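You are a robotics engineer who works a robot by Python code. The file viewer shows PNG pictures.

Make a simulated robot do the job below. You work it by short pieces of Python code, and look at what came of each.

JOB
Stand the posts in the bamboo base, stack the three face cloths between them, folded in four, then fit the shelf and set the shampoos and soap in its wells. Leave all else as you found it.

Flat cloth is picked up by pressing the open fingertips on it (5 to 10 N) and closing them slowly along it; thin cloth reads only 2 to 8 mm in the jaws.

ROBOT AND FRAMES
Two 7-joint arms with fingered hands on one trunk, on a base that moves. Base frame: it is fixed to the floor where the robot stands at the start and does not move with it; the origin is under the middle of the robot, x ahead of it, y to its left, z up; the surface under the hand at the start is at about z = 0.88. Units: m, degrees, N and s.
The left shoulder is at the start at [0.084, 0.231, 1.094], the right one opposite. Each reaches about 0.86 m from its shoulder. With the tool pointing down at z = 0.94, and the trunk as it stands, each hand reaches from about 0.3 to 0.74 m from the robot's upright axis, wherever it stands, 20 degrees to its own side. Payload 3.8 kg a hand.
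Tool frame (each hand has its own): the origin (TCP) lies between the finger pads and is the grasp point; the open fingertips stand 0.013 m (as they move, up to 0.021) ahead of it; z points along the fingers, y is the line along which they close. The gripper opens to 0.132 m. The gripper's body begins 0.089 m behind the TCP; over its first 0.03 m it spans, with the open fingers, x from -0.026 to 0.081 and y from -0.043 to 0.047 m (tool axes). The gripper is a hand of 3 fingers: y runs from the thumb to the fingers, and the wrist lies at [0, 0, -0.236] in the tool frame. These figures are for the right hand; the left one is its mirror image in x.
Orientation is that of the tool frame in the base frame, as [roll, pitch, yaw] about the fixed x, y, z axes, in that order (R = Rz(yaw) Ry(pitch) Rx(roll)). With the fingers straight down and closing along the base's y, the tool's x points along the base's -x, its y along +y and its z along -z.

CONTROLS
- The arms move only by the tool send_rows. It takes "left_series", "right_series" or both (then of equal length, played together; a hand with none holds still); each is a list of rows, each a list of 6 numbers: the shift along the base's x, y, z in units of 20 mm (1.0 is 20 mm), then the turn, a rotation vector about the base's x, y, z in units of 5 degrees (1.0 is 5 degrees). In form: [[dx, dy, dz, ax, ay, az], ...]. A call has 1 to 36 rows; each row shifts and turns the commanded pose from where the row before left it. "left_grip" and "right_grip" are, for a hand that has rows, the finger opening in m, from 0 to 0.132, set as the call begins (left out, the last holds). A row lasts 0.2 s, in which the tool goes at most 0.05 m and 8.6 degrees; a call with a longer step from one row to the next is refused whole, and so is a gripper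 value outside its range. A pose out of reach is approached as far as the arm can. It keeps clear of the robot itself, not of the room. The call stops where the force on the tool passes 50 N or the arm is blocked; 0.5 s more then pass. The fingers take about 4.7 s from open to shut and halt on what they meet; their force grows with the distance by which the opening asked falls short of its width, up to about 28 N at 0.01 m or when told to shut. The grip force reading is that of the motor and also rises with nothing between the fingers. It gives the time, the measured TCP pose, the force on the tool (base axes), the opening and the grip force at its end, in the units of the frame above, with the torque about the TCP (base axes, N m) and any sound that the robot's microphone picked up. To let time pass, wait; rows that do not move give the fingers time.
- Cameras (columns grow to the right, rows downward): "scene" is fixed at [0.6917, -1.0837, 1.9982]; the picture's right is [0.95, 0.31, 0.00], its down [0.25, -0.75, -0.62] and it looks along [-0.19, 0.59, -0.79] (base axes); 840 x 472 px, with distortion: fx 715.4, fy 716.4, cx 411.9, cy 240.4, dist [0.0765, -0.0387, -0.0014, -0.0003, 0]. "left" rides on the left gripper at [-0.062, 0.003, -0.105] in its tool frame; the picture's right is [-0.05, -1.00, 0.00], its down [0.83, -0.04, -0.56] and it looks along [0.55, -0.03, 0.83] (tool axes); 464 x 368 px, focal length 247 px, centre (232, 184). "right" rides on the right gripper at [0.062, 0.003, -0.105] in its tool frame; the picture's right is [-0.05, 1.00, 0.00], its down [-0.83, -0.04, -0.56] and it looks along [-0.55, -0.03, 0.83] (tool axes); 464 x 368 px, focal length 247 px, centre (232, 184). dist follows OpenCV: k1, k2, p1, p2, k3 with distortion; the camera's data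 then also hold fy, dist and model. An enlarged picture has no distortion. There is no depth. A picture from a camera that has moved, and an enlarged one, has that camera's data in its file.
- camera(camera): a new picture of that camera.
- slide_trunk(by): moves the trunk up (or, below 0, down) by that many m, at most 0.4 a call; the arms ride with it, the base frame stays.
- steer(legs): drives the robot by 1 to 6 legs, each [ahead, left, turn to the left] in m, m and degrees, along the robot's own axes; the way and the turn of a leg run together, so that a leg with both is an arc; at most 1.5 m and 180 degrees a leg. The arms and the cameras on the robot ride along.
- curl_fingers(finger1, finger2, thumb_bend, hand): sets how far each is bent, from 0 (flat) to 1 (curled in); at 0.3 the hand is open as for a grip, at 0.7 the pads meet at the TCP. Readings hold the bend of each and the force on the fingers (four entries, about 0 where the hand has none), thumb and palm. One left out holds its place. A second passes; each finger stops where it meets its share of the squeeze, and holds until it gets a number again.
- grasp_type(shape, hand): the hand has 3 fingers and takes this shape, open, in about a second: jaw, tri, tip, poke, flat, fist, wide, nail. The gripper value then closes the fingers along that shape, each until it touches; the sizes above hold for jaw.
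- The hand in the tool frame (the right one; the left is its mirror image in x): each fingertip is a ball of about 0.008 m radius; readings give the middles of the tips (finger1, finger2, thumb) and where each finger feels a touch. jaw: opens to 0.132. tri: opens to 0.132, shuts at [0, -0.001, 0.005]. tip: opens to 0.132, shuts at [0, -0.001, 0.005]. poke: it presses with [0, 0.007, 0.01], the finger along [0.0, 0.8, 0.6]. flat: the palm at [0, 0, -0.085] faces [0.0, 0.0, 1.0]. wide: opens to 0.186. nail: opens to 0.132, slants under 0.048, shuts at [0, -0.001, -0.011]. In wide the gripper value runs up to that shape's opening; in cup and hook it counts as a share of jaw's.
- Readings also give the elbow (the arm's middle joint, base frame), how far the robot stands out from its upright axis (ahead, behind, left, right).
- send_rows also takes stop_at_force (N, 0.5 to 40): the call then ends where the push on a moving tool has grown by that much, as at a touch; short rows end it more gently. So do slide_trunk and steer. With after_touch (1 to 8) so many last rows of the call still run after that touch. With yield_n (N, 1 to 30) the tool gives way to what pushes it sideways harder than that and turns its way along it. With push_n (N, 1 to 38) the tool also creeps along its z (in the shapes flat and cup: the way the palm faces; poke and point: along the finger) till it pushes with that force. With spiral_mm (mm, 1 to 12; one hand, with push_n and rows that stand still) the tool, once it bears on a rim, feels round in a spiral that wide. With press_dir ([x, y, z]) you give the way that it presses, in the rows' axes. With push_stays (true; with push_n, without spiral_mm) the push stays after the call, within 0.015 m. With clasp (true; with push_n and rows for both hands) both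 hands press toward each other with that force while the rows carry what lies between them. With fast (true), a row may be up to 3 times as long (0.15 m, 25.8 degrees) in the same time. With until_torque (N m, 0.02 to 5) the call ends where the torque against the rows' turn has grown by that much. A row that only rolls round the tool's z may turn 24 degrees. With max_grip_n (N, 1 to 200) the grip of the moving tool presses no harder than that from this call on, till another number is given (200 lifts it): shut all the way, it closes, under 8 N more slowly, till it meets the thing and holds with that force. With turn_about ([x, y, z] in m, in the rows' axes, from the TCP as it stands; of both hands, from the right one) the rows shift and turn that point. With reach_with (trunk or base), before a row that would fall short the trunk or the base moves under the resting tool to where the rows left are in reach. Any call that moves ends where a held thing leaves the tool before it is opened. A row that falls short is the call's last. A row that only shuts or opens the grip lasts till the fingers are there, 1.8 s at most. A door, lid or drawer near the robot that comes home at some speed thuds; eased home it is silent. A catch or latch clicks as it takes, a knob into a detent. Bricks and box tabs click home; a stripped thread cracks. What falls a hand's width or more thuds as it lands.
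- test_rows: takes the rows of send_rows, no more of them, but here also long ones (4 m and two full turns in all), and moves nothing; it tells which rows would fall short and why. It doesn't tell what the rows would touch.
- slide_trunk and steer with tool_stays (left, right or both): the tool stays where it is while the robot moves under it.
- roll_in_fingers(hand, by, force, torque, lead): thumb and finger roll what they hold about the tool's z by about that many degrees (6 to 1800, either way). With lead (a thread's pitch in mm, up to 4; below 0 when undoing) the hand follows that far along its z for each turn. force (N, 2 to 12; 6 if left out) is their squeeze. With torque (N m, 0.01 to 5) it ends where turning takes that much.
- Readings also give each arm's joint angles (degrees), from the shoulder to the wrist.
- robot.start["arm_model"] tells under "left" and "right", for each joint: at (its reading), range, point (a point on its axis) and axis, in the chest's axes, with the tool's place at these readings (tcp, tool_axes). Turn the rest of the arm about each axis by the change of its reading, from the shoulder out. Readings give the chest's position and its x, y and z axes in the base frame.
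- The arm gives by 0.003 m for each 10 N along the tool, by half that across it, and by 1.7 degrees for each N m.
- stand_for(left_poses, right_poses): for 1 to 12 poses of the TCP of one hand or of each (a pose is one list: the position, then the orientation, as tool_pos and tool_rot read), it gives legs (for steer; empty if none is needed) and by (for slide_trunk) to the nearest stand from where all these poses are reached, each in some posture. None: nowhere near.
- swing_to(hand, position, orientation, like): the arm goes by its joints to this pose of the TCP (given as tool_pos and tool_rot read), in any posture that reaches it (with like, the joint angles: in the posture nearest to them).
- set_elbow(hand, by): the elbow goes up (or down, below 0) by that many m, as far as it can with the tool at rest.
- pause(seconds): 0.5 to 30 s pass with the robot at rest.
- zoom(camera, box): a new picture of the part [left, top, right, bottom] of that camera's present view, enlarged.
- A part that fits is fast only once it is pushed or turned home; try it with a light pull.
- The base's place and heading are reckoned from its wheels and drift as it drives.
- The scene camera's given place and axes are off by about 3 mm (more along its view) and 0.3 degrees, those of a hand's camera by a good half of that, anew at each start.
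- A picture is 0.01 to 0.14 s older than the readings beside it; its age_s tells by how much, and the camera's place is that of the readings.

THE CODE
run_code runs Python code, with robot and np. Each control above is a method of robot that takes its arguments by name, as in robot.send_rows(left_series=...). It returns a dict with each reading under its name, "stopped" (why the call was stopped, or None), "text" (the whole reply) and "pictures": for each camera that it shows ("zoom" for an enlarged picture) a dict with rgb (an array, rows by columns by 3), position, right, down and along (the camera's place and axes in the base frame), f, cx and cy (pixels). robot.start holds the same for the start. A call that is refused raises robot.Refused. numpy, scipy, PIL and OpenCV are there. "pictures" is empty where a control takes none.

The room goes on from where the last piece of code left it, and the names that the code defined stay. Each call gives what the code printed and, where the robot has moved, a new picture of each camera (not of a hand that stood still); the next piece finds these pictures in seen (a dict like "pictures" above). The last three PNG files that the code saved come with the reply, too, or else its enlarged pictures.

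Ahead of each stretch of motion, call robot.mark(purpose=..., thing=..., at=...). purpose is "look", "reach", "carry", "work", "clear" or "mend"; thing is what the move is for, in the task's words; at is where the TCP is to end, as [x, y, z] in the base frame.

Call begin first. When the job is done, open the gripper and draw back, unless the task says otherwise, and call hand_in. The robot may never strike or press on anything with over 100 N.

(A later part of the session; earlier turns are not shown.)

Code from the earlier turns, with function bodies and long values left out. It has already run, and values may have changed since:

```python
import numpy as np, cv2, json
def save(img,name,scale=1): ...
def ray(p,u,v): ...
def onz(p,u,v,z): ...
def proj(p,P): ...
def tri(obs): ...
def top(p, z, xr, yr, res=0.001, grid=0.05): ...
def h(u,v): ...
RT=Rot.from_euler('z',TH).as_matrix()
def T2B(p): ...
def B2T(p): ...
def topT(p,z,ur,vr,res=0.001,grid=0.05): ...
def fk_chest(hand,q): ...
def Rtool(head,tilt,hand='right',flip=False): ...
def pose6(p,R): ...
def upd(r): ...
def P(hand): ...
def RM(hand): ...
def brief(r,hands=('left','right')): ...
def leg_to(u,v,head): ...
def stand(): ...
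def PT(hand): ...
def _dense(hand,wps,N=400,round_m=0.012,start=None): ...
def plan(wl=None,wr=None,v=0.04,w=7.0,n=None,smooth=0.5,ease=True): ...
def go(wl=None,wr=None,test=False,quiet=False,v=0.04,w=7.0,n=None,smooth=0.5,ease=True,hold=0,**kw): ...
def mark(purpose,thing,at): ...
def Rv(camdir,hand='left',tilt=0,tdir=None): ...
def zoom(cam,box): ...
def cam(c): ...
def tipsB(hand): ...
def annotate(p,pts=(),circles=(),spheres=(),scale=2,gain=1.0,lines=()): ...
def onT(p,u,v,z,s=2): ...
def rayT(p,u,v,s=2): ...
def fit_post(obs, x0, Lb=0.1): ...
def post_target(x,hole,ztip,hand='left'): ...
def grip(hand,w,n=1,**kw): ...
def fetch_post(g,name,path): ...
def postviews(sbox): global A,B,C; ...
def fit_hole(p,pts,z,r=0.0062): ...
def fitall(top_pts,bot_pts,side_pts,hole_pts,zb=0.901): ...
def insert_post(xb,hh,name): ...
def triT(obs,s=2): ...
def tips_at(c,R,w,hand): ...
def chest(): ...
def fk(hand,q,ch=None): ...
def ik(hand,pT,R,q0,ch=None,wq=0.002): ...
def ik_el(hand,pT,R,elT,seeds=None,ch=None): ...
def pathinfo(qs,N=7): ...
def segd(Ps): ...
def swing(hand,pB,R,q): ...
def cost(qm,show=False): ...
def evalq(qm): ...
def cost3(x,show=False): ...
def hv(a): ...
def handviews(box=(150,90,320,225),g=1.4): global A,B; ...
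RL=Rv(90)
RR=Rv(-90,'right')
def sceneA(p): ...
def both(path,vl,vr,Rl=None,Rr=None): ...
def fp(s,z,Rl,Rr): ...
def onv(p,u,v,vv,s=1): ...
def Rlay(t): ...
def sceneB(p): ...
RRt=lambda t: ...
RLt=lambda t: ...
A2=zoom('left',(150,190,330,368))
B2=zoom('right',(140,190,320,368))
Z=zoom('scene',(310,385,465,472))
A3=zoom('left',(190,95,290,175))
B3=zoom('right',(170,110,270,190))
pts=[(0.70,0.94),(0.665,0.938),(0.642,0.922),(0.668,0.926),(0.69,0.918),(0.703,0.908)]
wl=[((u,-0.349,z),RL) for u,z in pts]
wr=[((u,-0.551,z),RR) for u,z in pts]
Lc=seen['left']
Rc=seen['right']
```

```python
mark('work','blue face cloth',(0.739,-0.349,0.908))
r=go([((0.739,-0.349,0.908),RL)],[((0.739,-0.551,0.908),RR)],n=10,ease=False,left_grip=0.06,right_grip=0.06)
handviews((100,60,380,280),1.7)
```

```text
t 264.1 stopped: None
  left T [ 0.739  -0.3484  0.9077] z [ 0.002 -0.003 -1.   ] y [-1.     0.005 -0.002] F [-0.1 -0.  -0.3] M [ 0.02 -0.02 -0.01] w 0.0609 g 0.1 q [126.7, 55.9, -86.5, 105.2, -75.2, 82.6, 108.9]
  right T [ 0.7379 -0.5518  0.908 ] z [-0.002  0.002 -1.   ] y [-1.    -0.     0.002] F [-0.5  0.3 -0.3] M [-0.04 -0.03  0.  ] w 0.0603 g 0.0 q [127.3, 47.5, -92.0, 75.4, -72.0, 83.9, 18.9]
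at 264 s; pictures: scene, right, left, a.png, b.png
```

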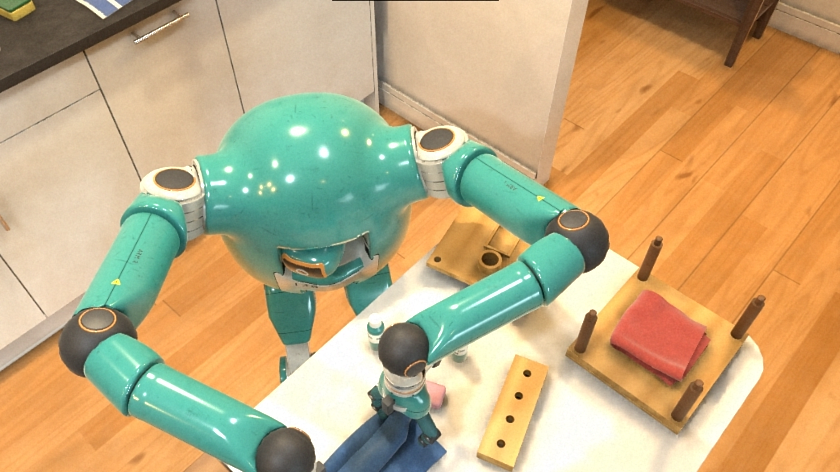

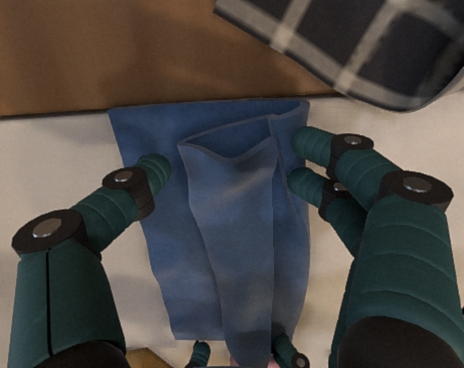

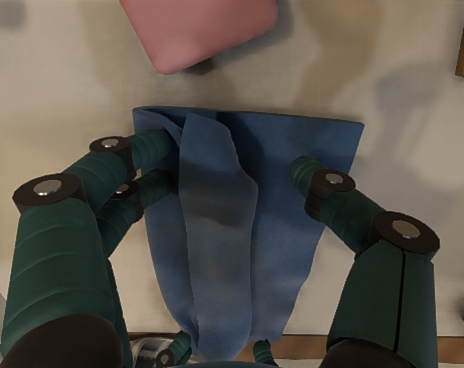

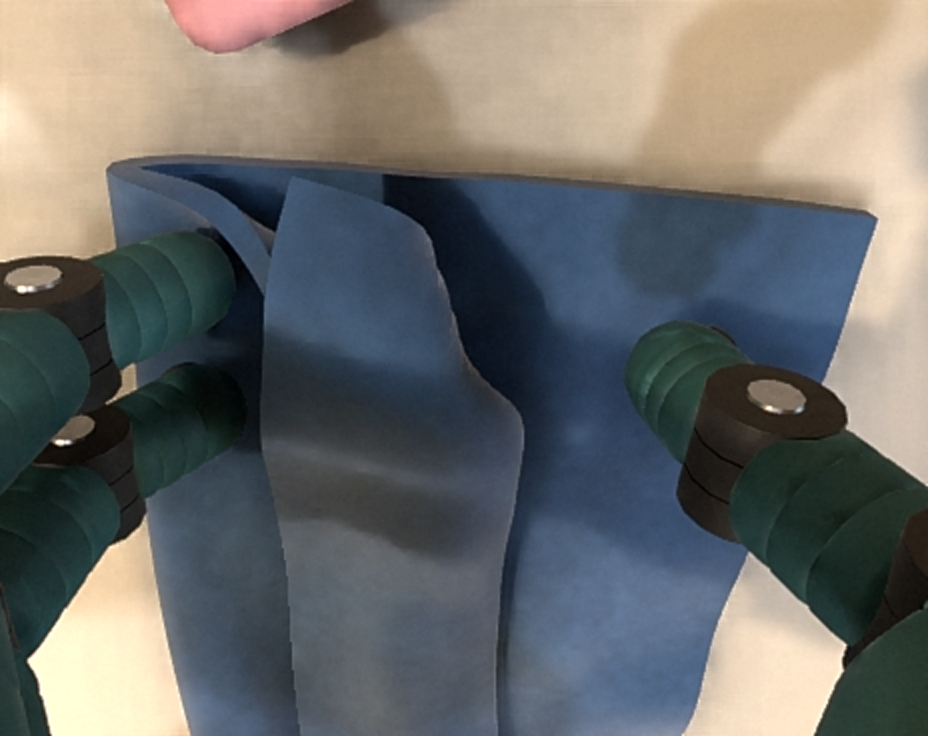

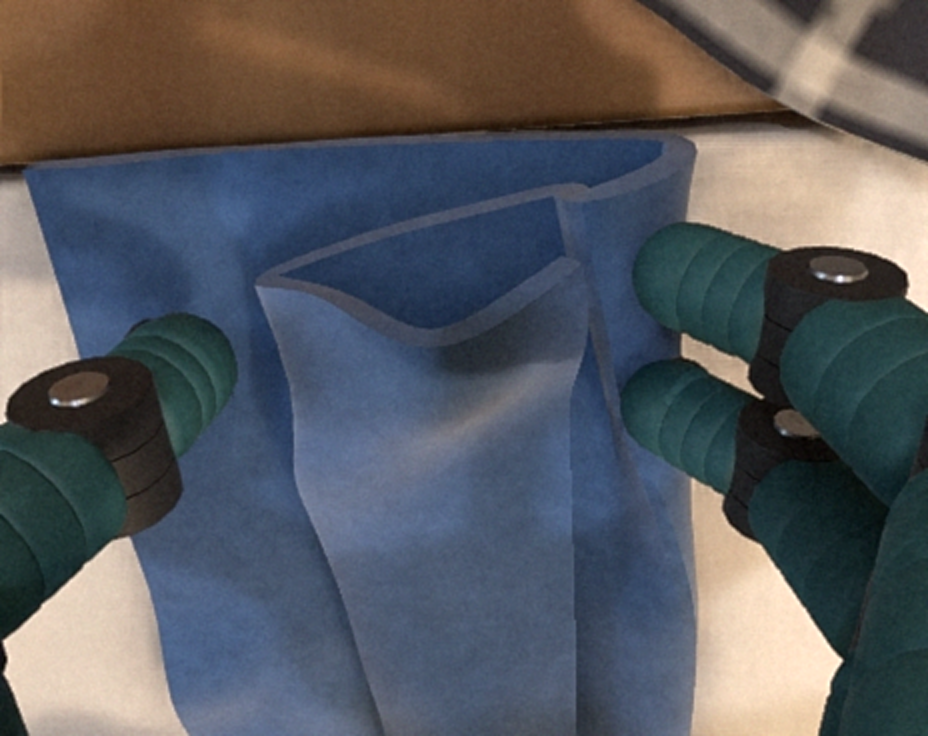

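```python
mark('work','blue face cloth',(0.805,-0.349,0.955))
pts=[(0.747,0.905),(0.787,0.905),(0.802,0.922),(0.805,0.955)]
wl=[((u,-0.349,z),RL) for u,z in pts];wr=[((u,-0.551,z),RR) for u,z in pts]
r=go(wl,wr,v=0.009)
```

```text
t 267.3 stopped: None
  left T [ 0.8045 -0.3491  0.956 ] z [-0.004  0.005 -1.   ] y [-1.    -0.004  0.003] F [ 0.2 -0.  -0.3] M [0.01 0.01 0.  ] w 0.0609 g 0.1 q [128.4, 57.4, -84.4, 91.6, -72.0, 90.0, 96.0]
  right T [ 0.8053 -0.5514  0.9555] z [ 0.007 -0.005 -1.   ] y [-1.    -0.    -0.007] F [-0.2  0.2 -0.5] M [-0.04 -0.04  0.01] w 0.0603 g 0.1 q [130.4, 32.1, -90.1, 45.1, -70.8, 92.4, 6.1]
at 267 s; pictures: scene, right, left
```

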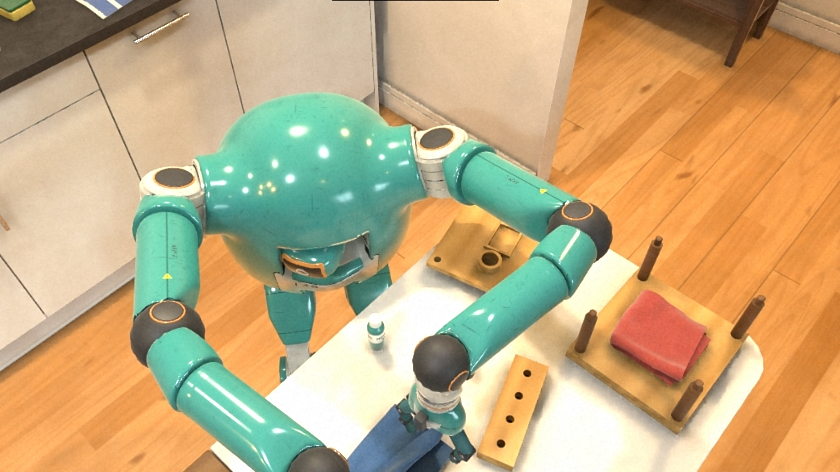

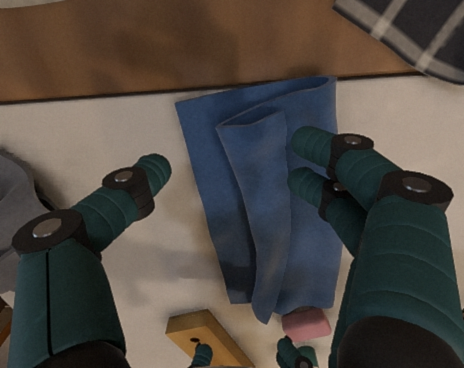

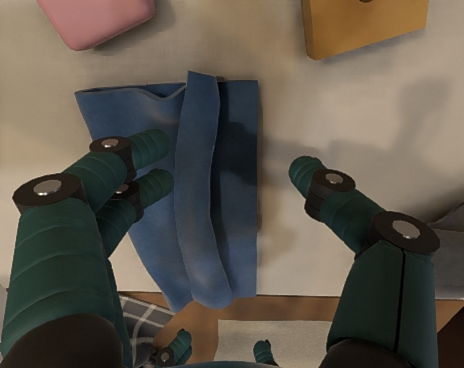

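```python
Lc=seen['left'];Rc=seen['right']
A=zoom('left',(60,50,300,240));B=zoom('right',(150,60,360,230))
save(np.hstack([annotate(A,gain=1.8),annotate(B,gain=2.0)]),'a.png')
a=topT(Rc,0.886,(0.6,0.9),(-0.62,-0.28),res=0.0005);b=topT(Lc,0.886,(0.6,0.9),(-0.62,-0.28),res=0.0005)
save(np.clip(np.hstack([b,a])*1.5,0,255),'t.png')
Z=zoom('scene',(345,390,490,472));save(annotate(Z,gain=1.3,scale=1.5),'z.png')
```

```text
at 267 s; pictures: a.png, t.png, z.png
```

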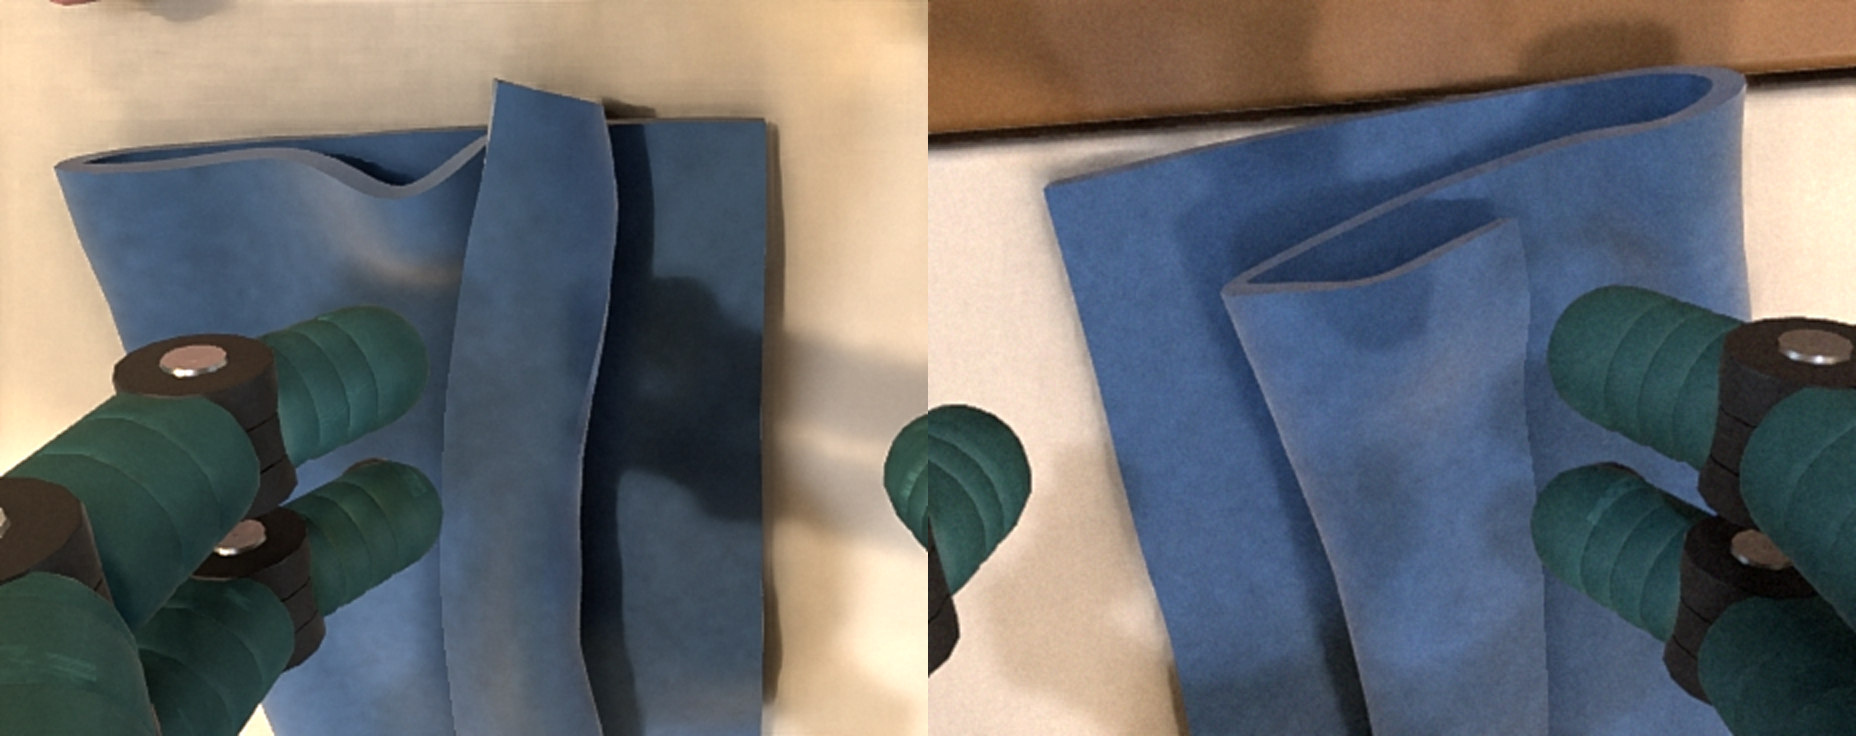

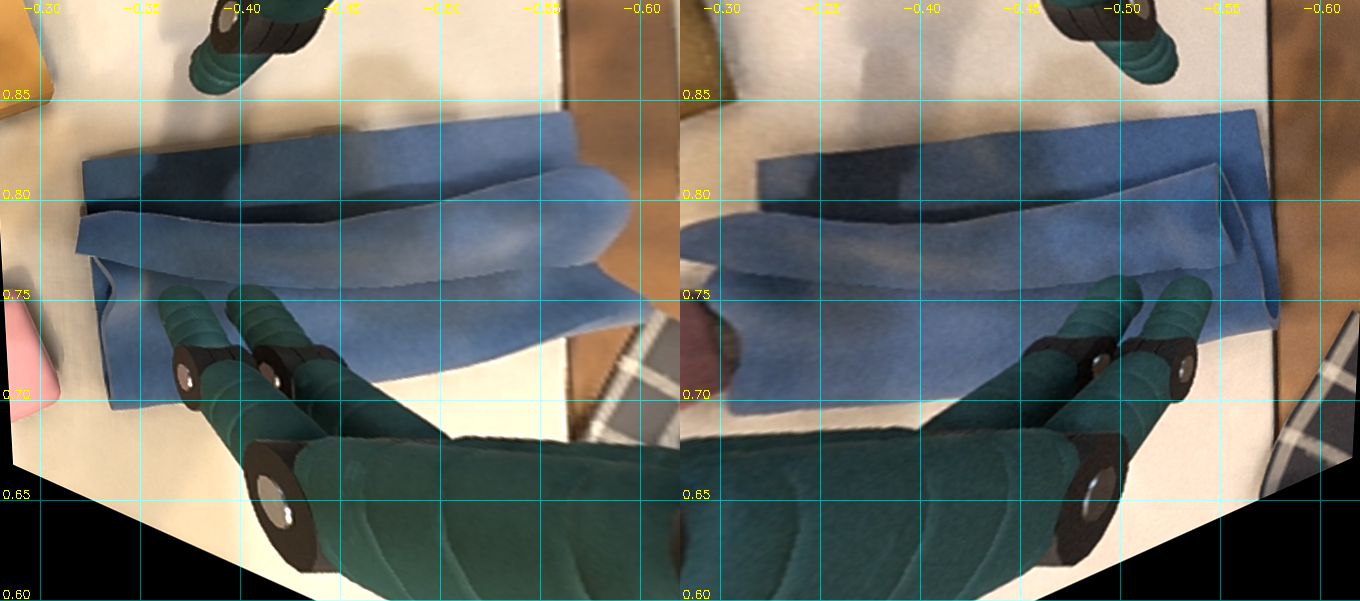

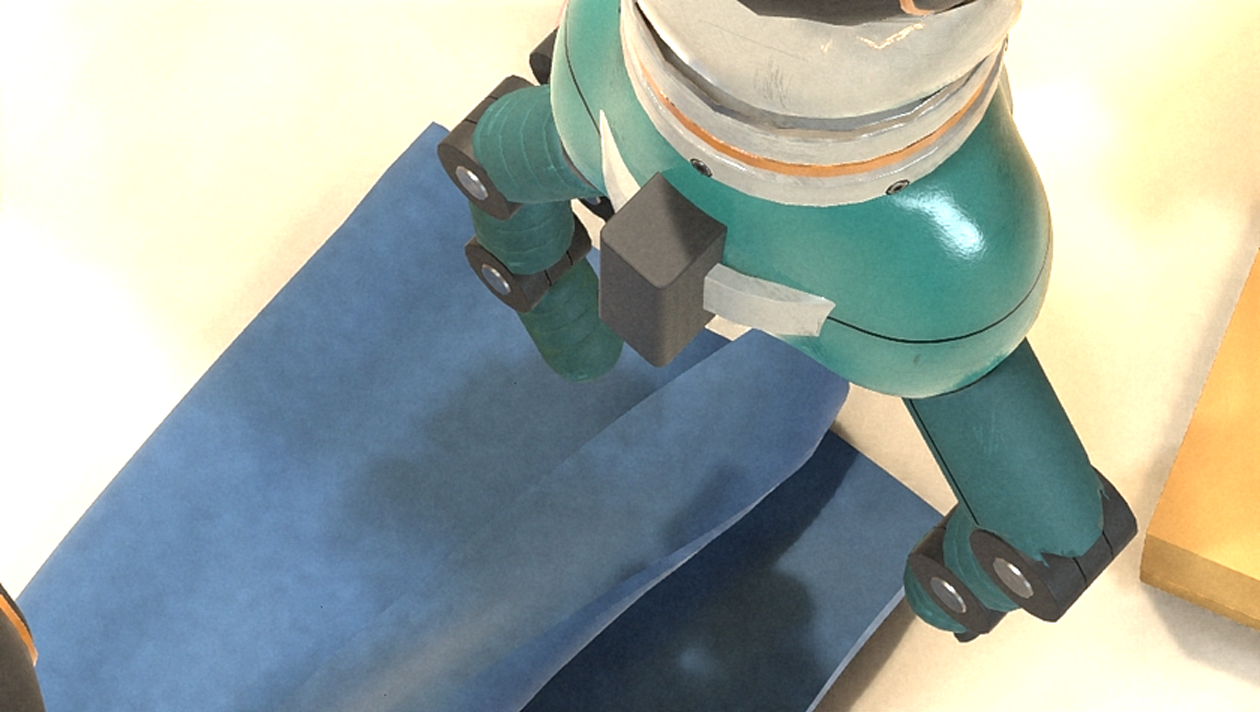

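```python
Zs=sceneA(Z)
print(triT([(A,497,80),(Zs,760*2/1.5,330*2/1.5)]))
print(triT([(A,605,103),(Zs,848*2/1.5,385*2/1.5)]))
A4=zoom('left',(160,230,280,325));B4=zoom('right',(215,240,345,335))
save(np.hstack([annotate(A4,gain=1.8),annotate(B4,gain=2.0)]),'a.png')
for z in (0.885,0.895,0.905,0.915):
    print(z,'Rcorner',onT(B,1510-928,218,z),'Rfold2',onT(B,1223-928,292,z),'Rspine',onT(B,1745-928,85,z))
```

```text
(array([ 0.7716, -0.3185,  0.8831]), [2.0, 2.0])
(array([ 0.7921, -0.3191,  0.8931]), [0.6, 0.6])
0.885 Rcorner [ 0.7698 -0.5577  0.885 ] Rfold2 [ 0.8181 -0.5473  0.885 ] Rspine [ 0.735  -0.5765  0.885 ]
0.895 Rcorner [ 0.7716 -0.5608  0.895 ] Rfold2 [ 0.8172 -0.551   0.895 ] Rspine [ 0.7387 -0.5785  0.895 ]
0.905 Rcorner [ 0.7734 -0.5639  0.905 ] Rfold2 [ 0.8162 -0.5548  0.905 ] Rspine [ 0.7425 -0.5806  0.905 ]
0.915 Rcorner [ 0.7752 -0.5671  0.915 ] Rfold2 [ 0.8153 -0.5585  0.915 ] Rspine [ 0.7463 -0.5827  0.915 ]
at 267 s; pictures: a.png
```

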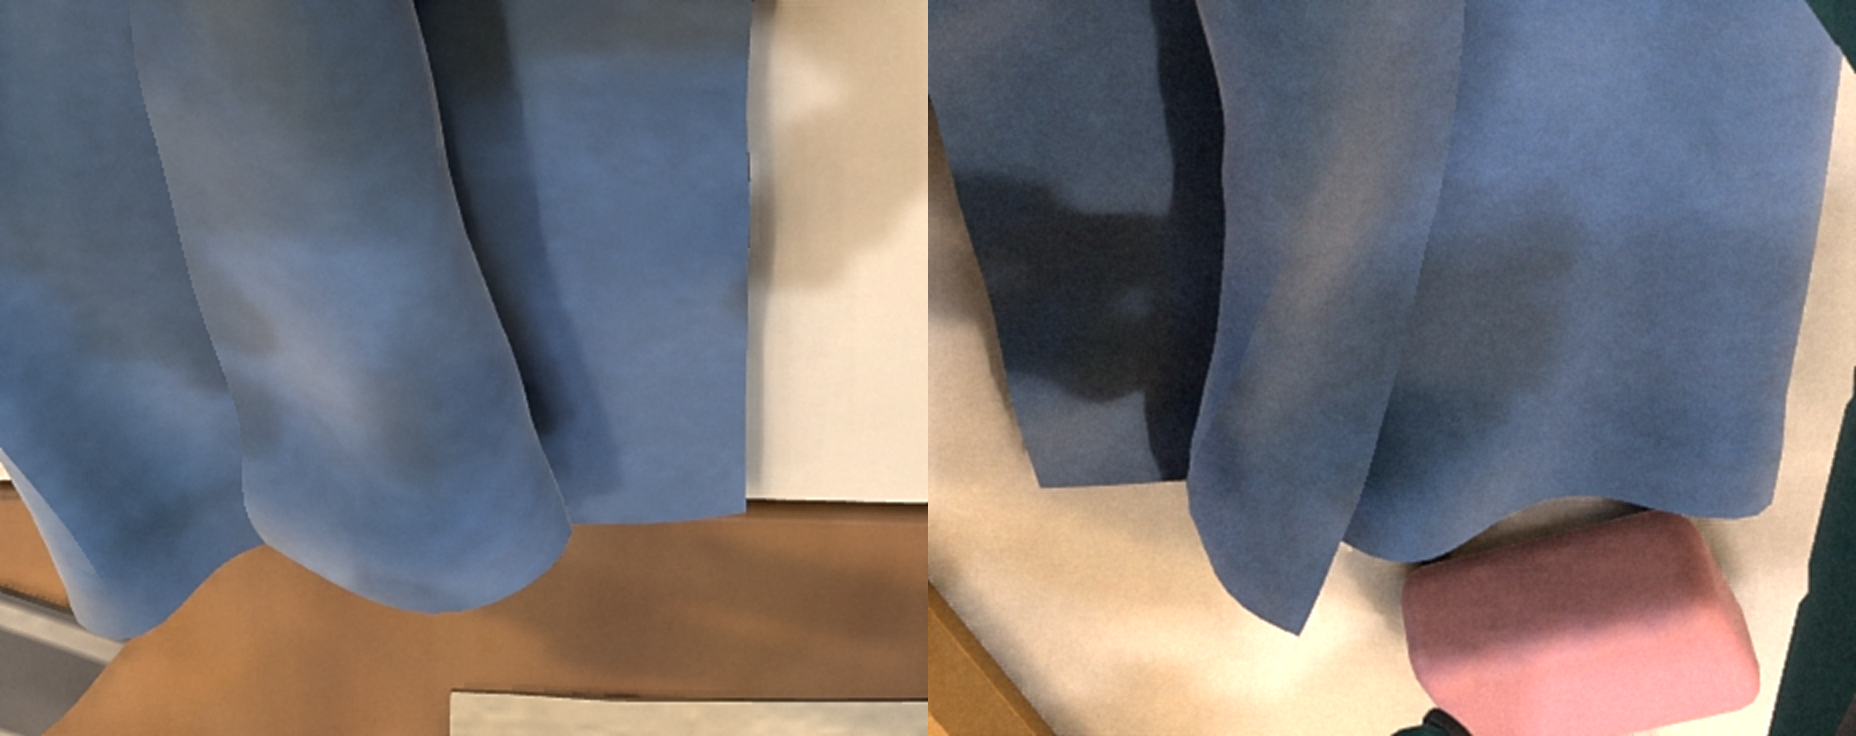

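```python
print('L corner',triT([(A,497,80),(B4,1299-928,634)]))
print('L fold2',triT([(A,605,103),(B4,1195-928,525)]))
print('L wrinkle',triT([(A,400,197),(B4,1405-928,562)]))
print('L spine',triT([(A,56,167),(B4,1765-928,512)]))
print('R corner',triT([(B,1520-928,225),(A4,252,530)]))
print('R fold2',triT([(B,1223-928,292),(A4,568,540)]))
print('R hem top',triT([(B,1360-928,290),(A4,430,612)]))
print('R spine',triT([(B,1735-928,95),(A4,100,636)]))
print('R far',triT([(B,1045-928,188),(A4,745,513)]),'L far',triT([(A,766,121),(B4,1040-928,487)]))
```

```text
L corner (array([ 0.7774, -0.3136,  0.9102]), [0.4, 0.4])
L fold2 (array([ 0.7929, -0.3187,  0.8944]), [0.1, 0.1])
L wrinkle (array([ 0.7611, -0.3317,  0.9085]), [0.6, 0.6])
L spine (array([ 0.7031, -0.3323,  0.9013]), [1.4, 1.4])
R corner (array([ 0.7701, -0.5597,  0.8951]), [0.1, 0.1])
R fold2 (array([ 0.817 , -0.5526,  0.8992]), [0.2, 0.2])
R hem top (array([ 0.7966, -0.5556,  0.9091]), [1.0, 1.0])
R spine (array([ 0.7451, -0.5789,  0.9021]), [2.4, 2.4])
R far (array([ 0.8457, -0.5663,  0.8852]), [0.2, 0.2]) L far (array([ 0.8196, -0.321 ,  0.8884]), [0.2, 0.2])
at 267 s; pictures: none, as the robot has not moved
```

```python
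def tipTCP(p,R,w=0.06):
    Rt=RT.T@R
    return tuple(np.array(p)-Rt@np.array([0,w/2+0.008,0.005])),R
wl=[tipTCP((0.755,-0.345,0.925),RLt(3)),tipTCP((0.757,-0.345,0.905),RLt(5)),tipTCP((0.80,-0.345,0.904),RLt(5))]
wr=[tipTCP((0.764,-0.537,0.925),RRt(8)),tipTCP((0.768,-0.537,0.904),RRt(12)),tipTCP((0.815,-0.537,0.903),RRt(17))]
go(wl,wr,test=True,v=0.009,w=4)
mark('mend','blue face cloth',wl[-1][0])
r=go(wl,wr,v=0.009,w=4)
```

```text
13 rows; every row is in reach
left fingertips at the last pose, as now bent (base frame): [[0.594, -0.632, 0.903], [0.584, -0.654, 0.903], [0.659, -0.675, 0.911]]
right fingertips at the last pose, as now bent (base frame): [[0.519, -0.834, 0.903], [0.529, -0.812, 0.902], [0.591, -0.853, 0.926]]
t 270.2 stopped: None
  left T [ 0.8375 -0.3446  0.9119] z [ 0.089  0.003 -0.996] y [-0.996  0.    -0.089] F [ 0.   0.  -0.3] M [-0.01 -0.02  0.  ] w 0.0609 g 0.0 q [125.4, 57.8, -88.2, 92.8, -79.7, 84.9, 95.1]
  right T [ 0.8503 -0.5362  0.9184] z [ 0.291  0.002 -0.957] y [-0.957  0.001 -0.291] F [-0.6  0.6 -0.3] M [-0.08 -0.06  0.  ] w 0.0603 g 0.0 q [125.8, 38.0, -88.6, 61.3, -78.5, 70.8, 16.0]
at 270 s; pictures: scene, right, left
```

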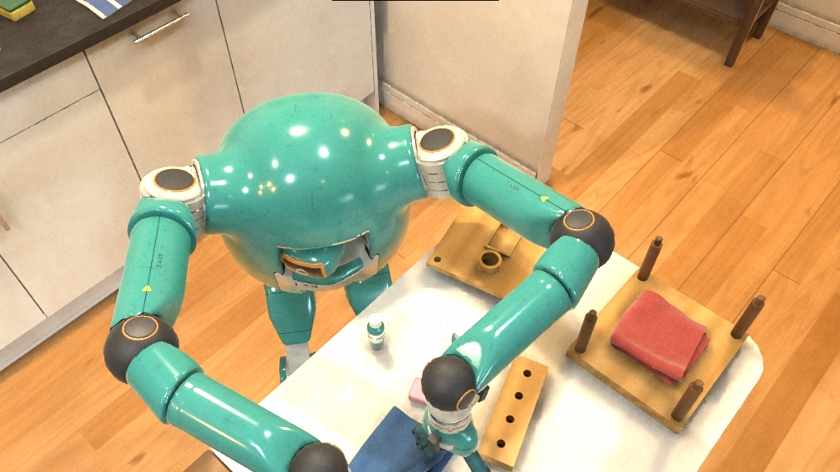

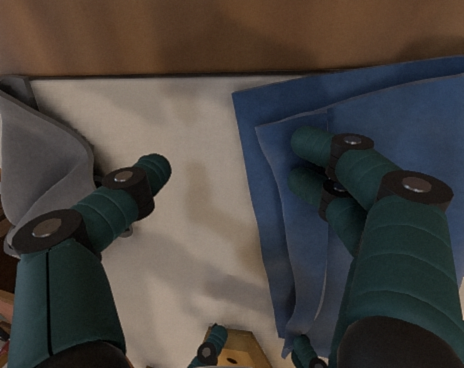

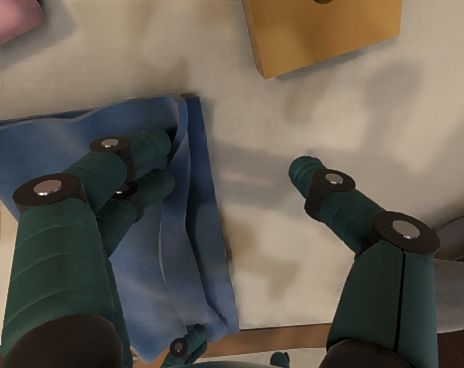

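```python
A=zoom('left',(80,70,280,228));B=zoom('right',(215,70,395,213))
save(np.hstack([annotate(A,gain=1.8),annotate(B,gain=2.2)]),'a.png')
Lc=seen['left'];Rc=seen['right']
a=topT(Rc,0.89,(0.65,0.95),(-0.62,-0.28),res=0.0005);b=topT(Lc,0.89,(0.65,0.95),(-0.62,-0.28),res=0.0005)
save(np.clip(np.hstack([b,a])*1.6,0,255),'t.png')
```

```text
at 270 s; pictures: a.png, t.png
```

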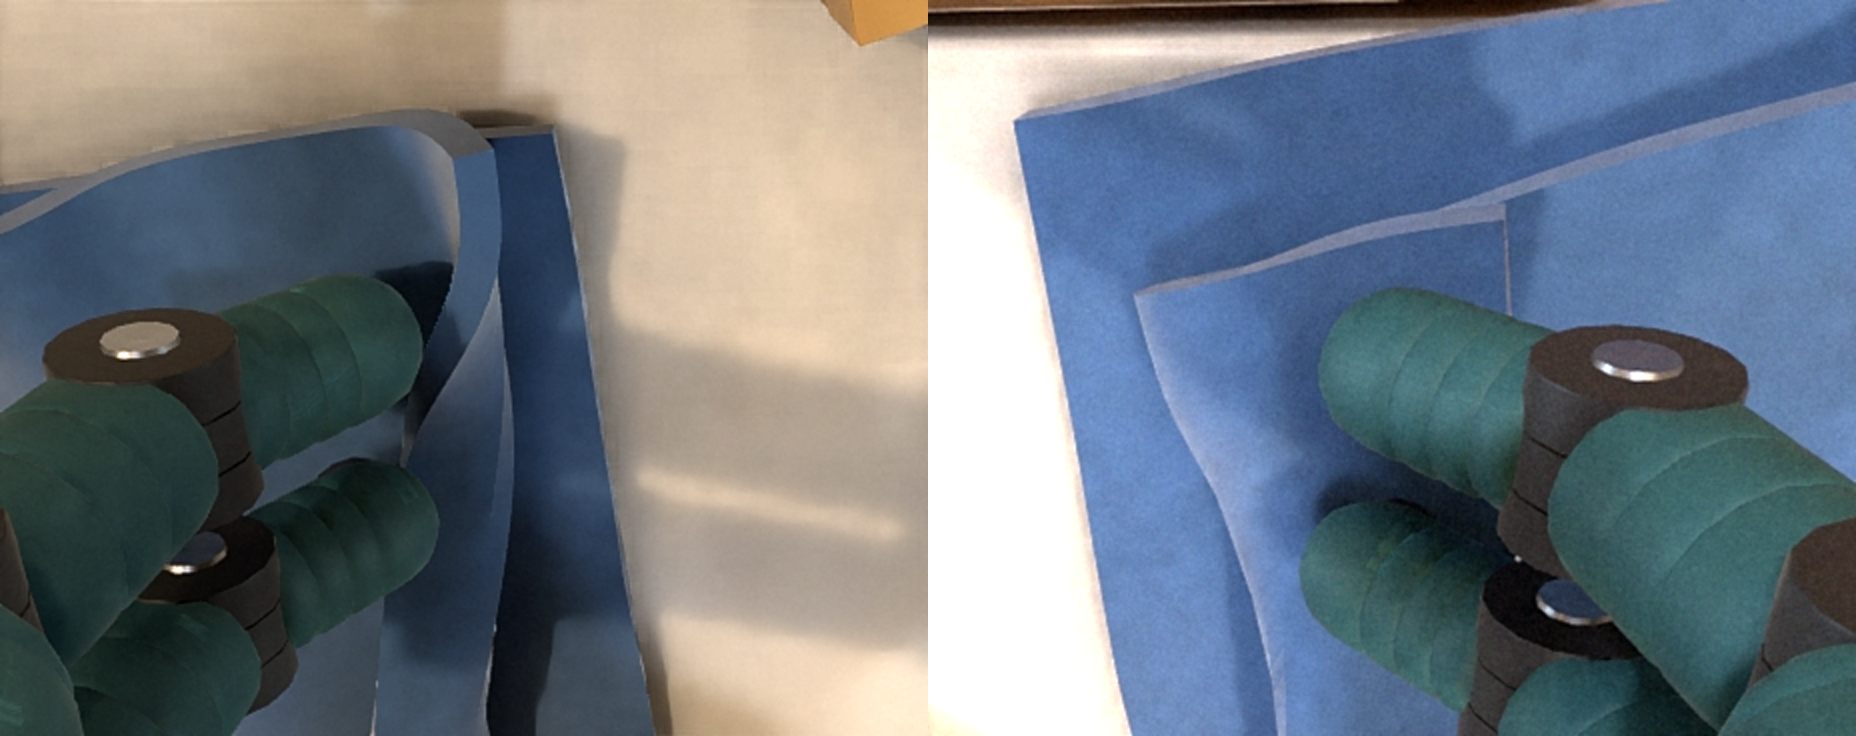

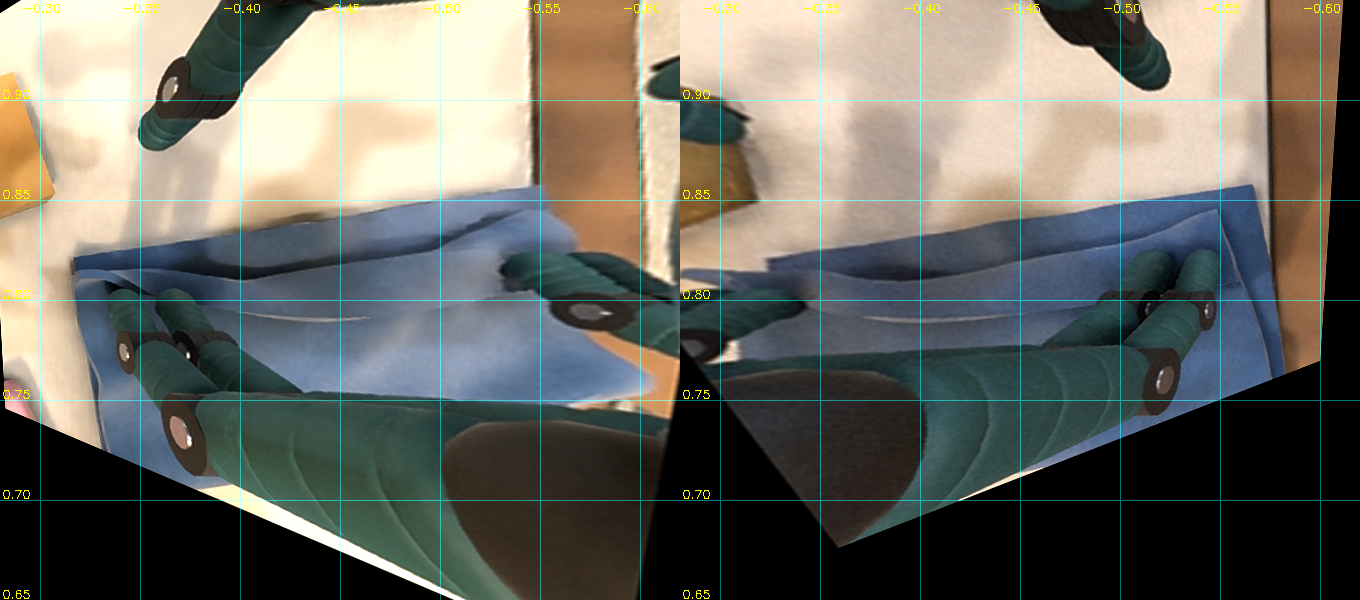

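```python
wl=[tipTCP((0.815,-0.346,0.903),RLt(5)),tipTCP((0.83,-0.348,0.903),RLt(5))]
wr=[tipTCP((0.828,-0.535,0.907),RRt(18)),tipTCP((0.845,-0.533,0.908),RRt(20))]
mark('mend','blue face cloth',wl[-1][0])
r=go(wl,wr,v=0.006,w=4)
A=zoom('left',(80,70,280,228));B=zoom('right',(215,70,395,213))
save(np.hstack([annotate(A,gain=1.8),annotate(B,gain=2.2)]),'a.png')
```

```text
t 272.1 stopped: None
  left T [ 0.8672 -0.3482  0.911 ] z [ 0.087 -0.003 -0.996] y [-0.996 -0.    -0.087] F [-0.   0.3 -0.2] M [-0.04 -0.04  0.  ] w 0.0606 g 0.1 q [124.3, 57.1, -88.0, 86.5, -80.0, 85.0, 89.5]
  right T [ 0.8786 -0.5329  0.9259] z [ 0.335  0.002 -0.942] y [-0.942 -0.001 -0.335] F [-0.4  0.2 -0.4] M [-0.03 -0.07  0.02] w 0.0603 g 0.1 q [125.9, 33.6, -87.6, 53.6, -78.6, 69.7, 12.9]
at 272 s; pictures: scene, right, left, a.png
```

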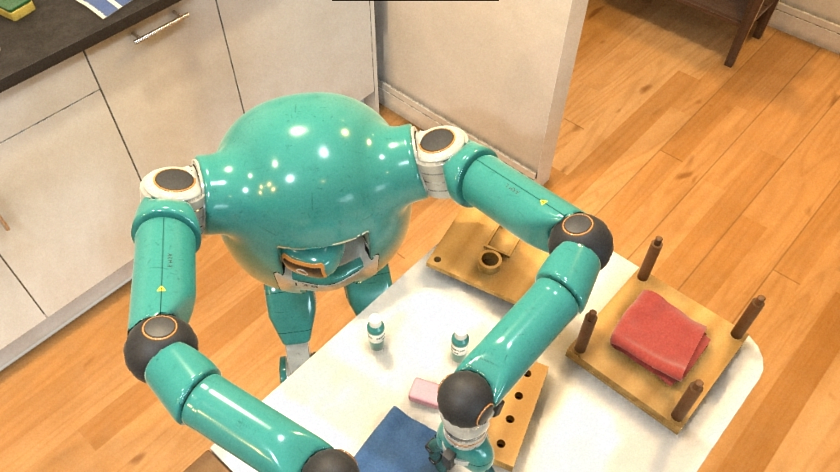

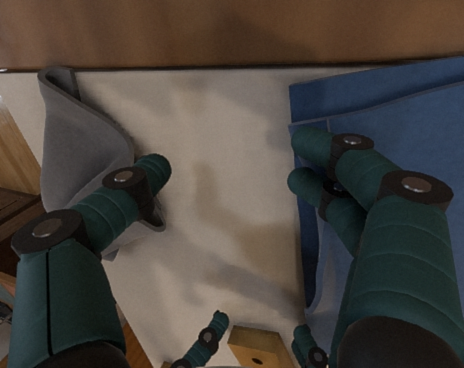

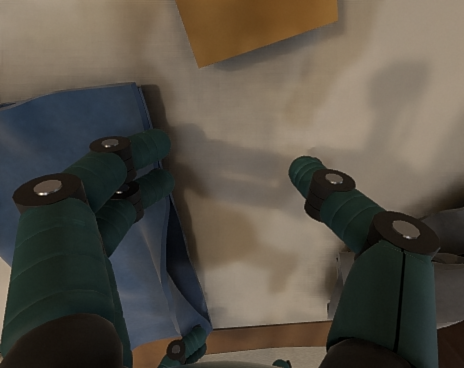

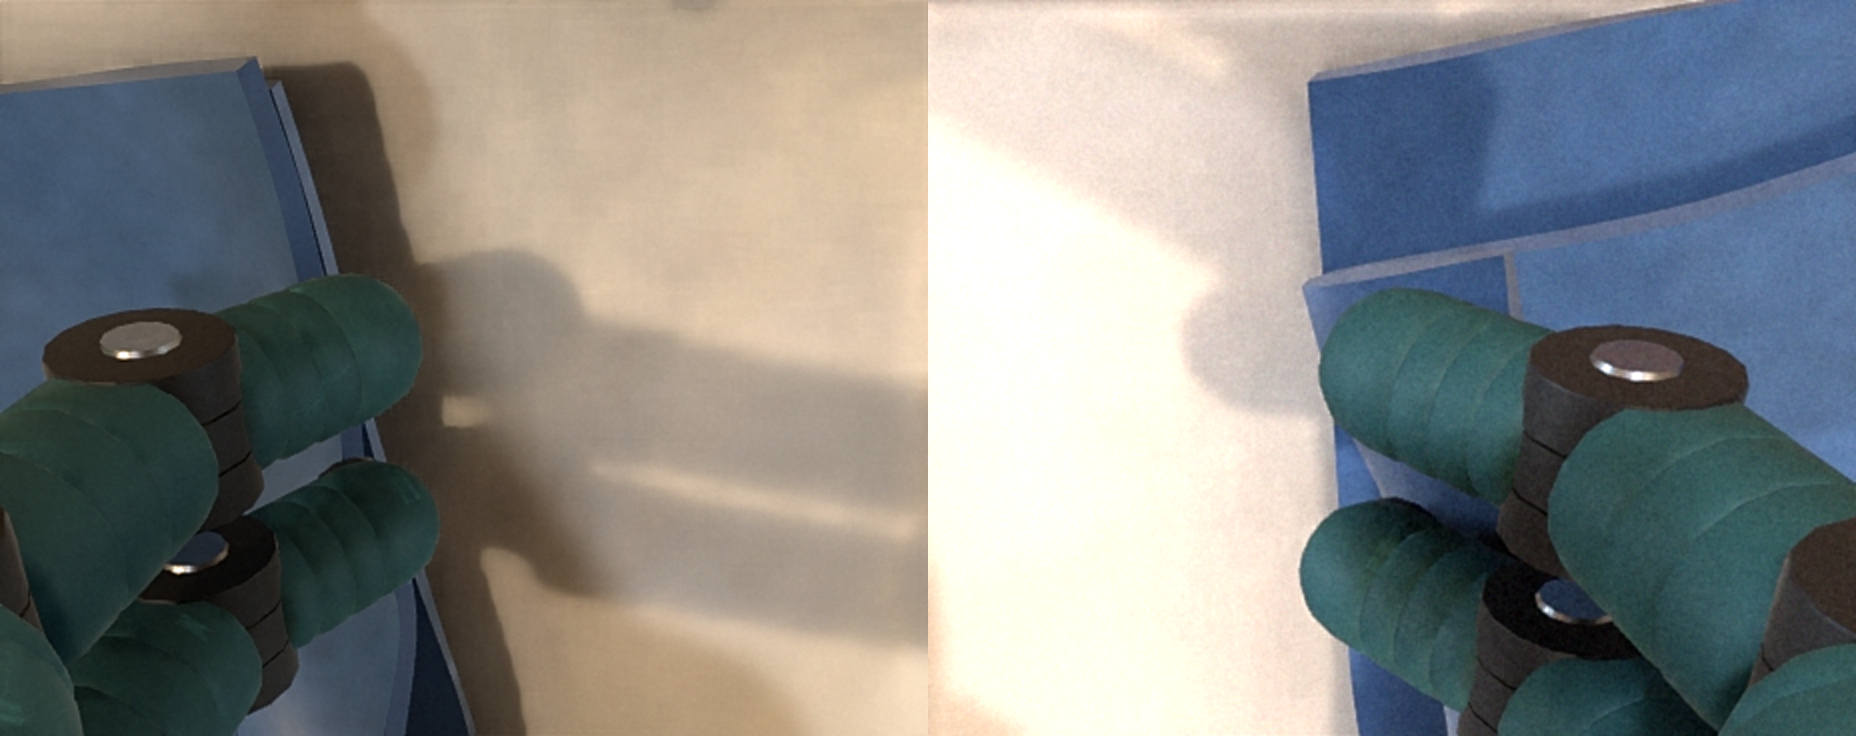

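```python
wl=[tipTCP((0.833,-0.35,0.915),RLt(5)),((0.85,-0.36,0.96),RLt(3)),((0.82,-0.375,1.0),Rv(80))]
wr=[tipTCP((0.862,-0.533,0.909),RRt(22)),((0.885,-0.545,0.965),RRt(22)),((0.84,-0.58,1.01),RRt(17))]
mark('clear','blue face cloth',wl[-1][0])
go(wl,wr,test=True,v=0.016,w=5)
r=go(wl,wr,v=0.016,w=5)
```

```text
11 rows; every row is in reach
left fingertips at the last pose, as now bent (base frame): [[0.57, -0.648, 0.995], [0.556, -0.667, 0.995], [0.627, -0.701, 0.996]]
right fingertips at the last pose, as now bent (base frame): [[0.492, -0.87, 0.994], [0.502, -0.848, 0.993], [0.563, -0.889, 1.018]]
t 274.7 stopped: None
  left T [ 0.8205 -0.3758  1.0007] z [-0.003  0.001 -1.   ] y [-0.984  0.177  0.003] F [-0.   0.1 -0.2] M [-0.02 -0.03  0.  ] w 0.0606 g 0.0 q [132.2, 52.3, -83.6, 79.3, -70.0, 95.2, 80.2]
  right T [ 0.8397 -0.5805  1.01  ] z [ 0.299  0.001 -0.954] y [-0.954  0.002 -0.299] F [-0.1  0.5 -0.5] M [-0.06 -0.03  0.  ] w 0.0603 g 0.0 q [132.7, 40.8, -87.9, 52.7, -72.5, 79.3, 6.6]
at 275 s; pictures: scene, right, left
```

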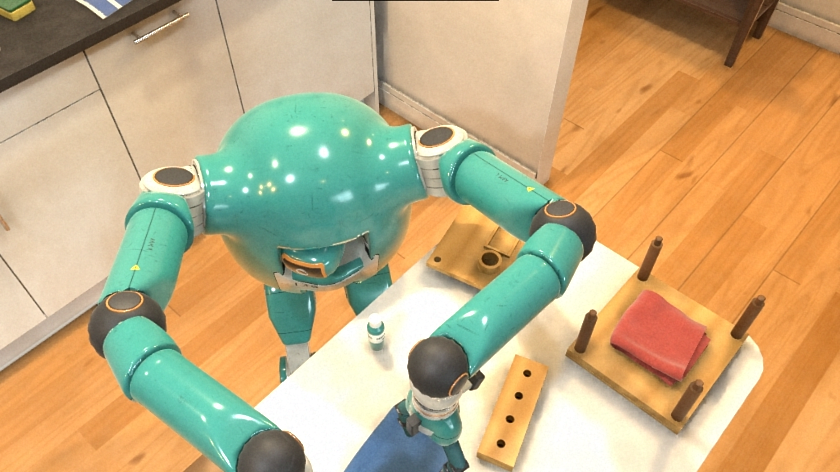

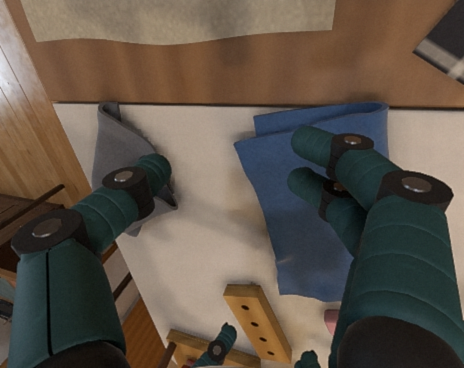

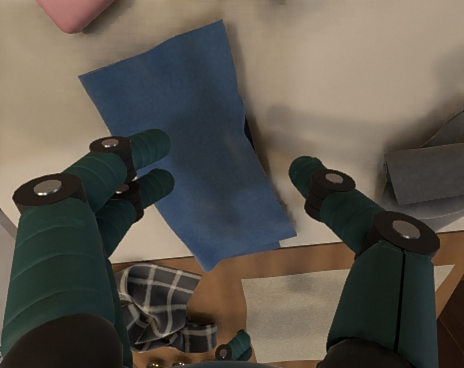

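```python
Lc=seen['left'];Rc=seen['right']
a=topT(Rc,0.888,(0.65,0.95),(-0.62,-0.28),res=0.0005);b=topT(Lc,0.888,(0.65,0.95),(-0.62,-0.28),res=0.0005)
save(np.clip(np.hstack([b,a])*1.6,0,255),'t.png')
print('L spine',onT(Lc,79,76,0.892,1),'L open',onT(Lc,222,19,0.888,1),'R top',triT([(Lc,296,236),(Rc,234,143)],1),'R low',triT([(Lc,281,247),(Rc,254,116)],1),'R spine',triT([(Lc,206,271),(Rc,388,104)],1))
save(np.clip(np.hstack([topT(Rc,0.895,(0.92,1.17),(-0.62,-0.30),res=0.0005),topT(Lc,0.895,(0.92,1.17),(-0.62,-0.30),res=0.0005)])*2.0,0,255),'g.png')
```

```text
L spine [ 0.7006 -0.338   0.892 ] L open [ 0.8205 -0.3145  0.888 ] R top (array([ 0.8768, -0.5393,  0.8935]), [0.1, 0.1]) R low (array([ 0.8589, -0.565 ,  0.8856]), [1.0, 1.0]) R spine (array([ 0.7566, -0.5841,  0.8997]), [3.2, 3.2])
at 275 s; pictures: t.png, g.png
```

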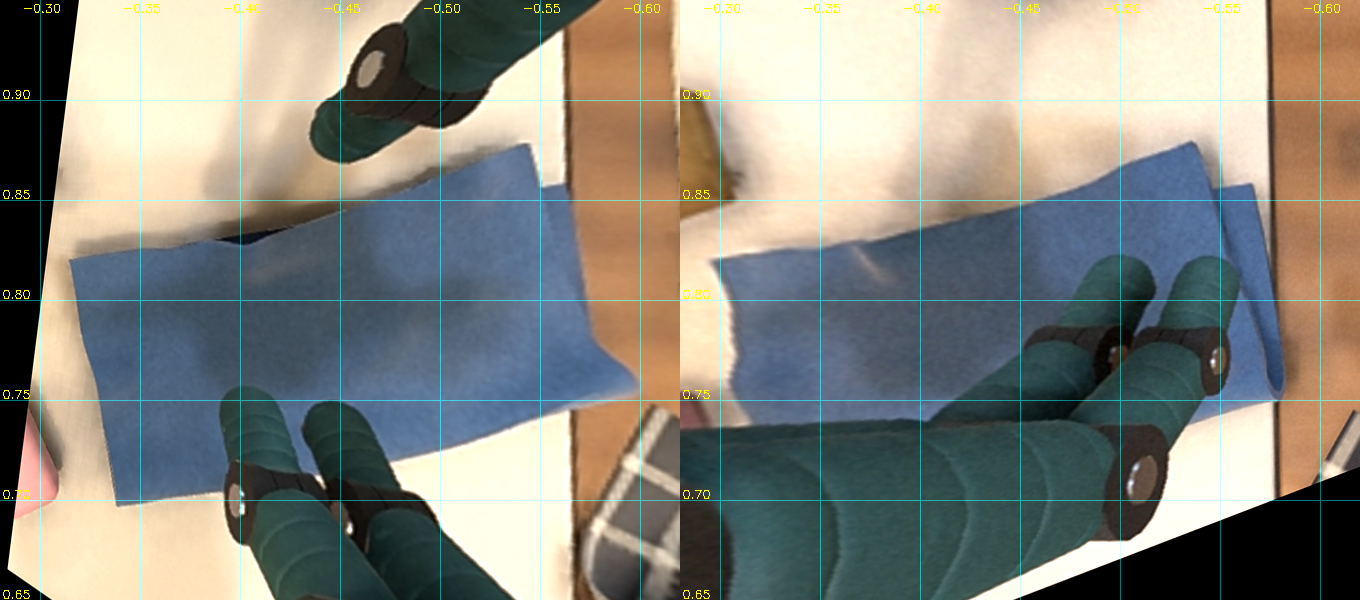

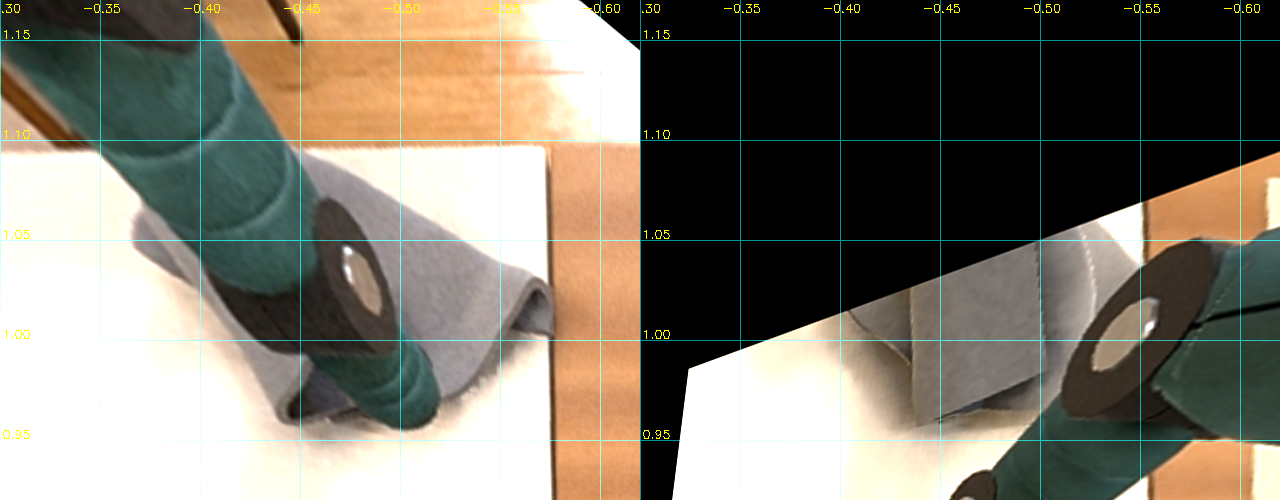

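```python
RW=Rv(12,'left',0.8,102)
wl=[((0.785,-0.44,0.965),Rv(25)),((0.78,-0.448,0.935),RW),((0.78,-0.448,0.909),RW)]
wr=[((0.77,-0.665,1.03),RRt(8)),((0.755,-0.68,1.035),RRt(6)),((0.75,-0.685,1.035),RRt(5))]
go(wl,wr,test=True,v=0.025,w=7)
mark('reach','blue face cloth',wl[-1][0])
r=go(wl,wr,v=0.025,w=7,left_grip=0.066)
```

```text
13 rows; every row is in reach
left fingertips at the last pose, as now bent (base frame): [[0.547, -0.694, 0.904], [0.524, -0.689, 0.904], [0.519, -0.767, 0.904]]
right fingertips at the last pose, as now bent (base frame): [[0.365, -0.928, 1.027], [0.374, -0.906, 1.026], [0.439, -0.948, 1.034]]
t 277.8 stopped: None
  left T [ 0.7796 -0.4483  0.9082] z [-0.004  0.008 -1.   ] y [-0.206  0.978  0.009] F [ 0.  -0.1 -0.1] M [ 0.03 -0.02  0.  ] w 0.0655 g 0.1 q [123.0, 38.0, -80.4, 73.7, -79.2, 90.4, 18.3]
  right T [ 0.7501 -0.6845  1.035 ] z [ 0.091 -0.002 -0.996] y [-0.996 -0.    -0.091] F [-0.2  0.5 -0.5] M [-0.07 -0.03  0.01] w 0.0603 g 0.1 q [133.4, 46.8, -89.1, 41.9, -71.2, 96.8, -9.6]
at 278 s; pictures: scene, right, left
```

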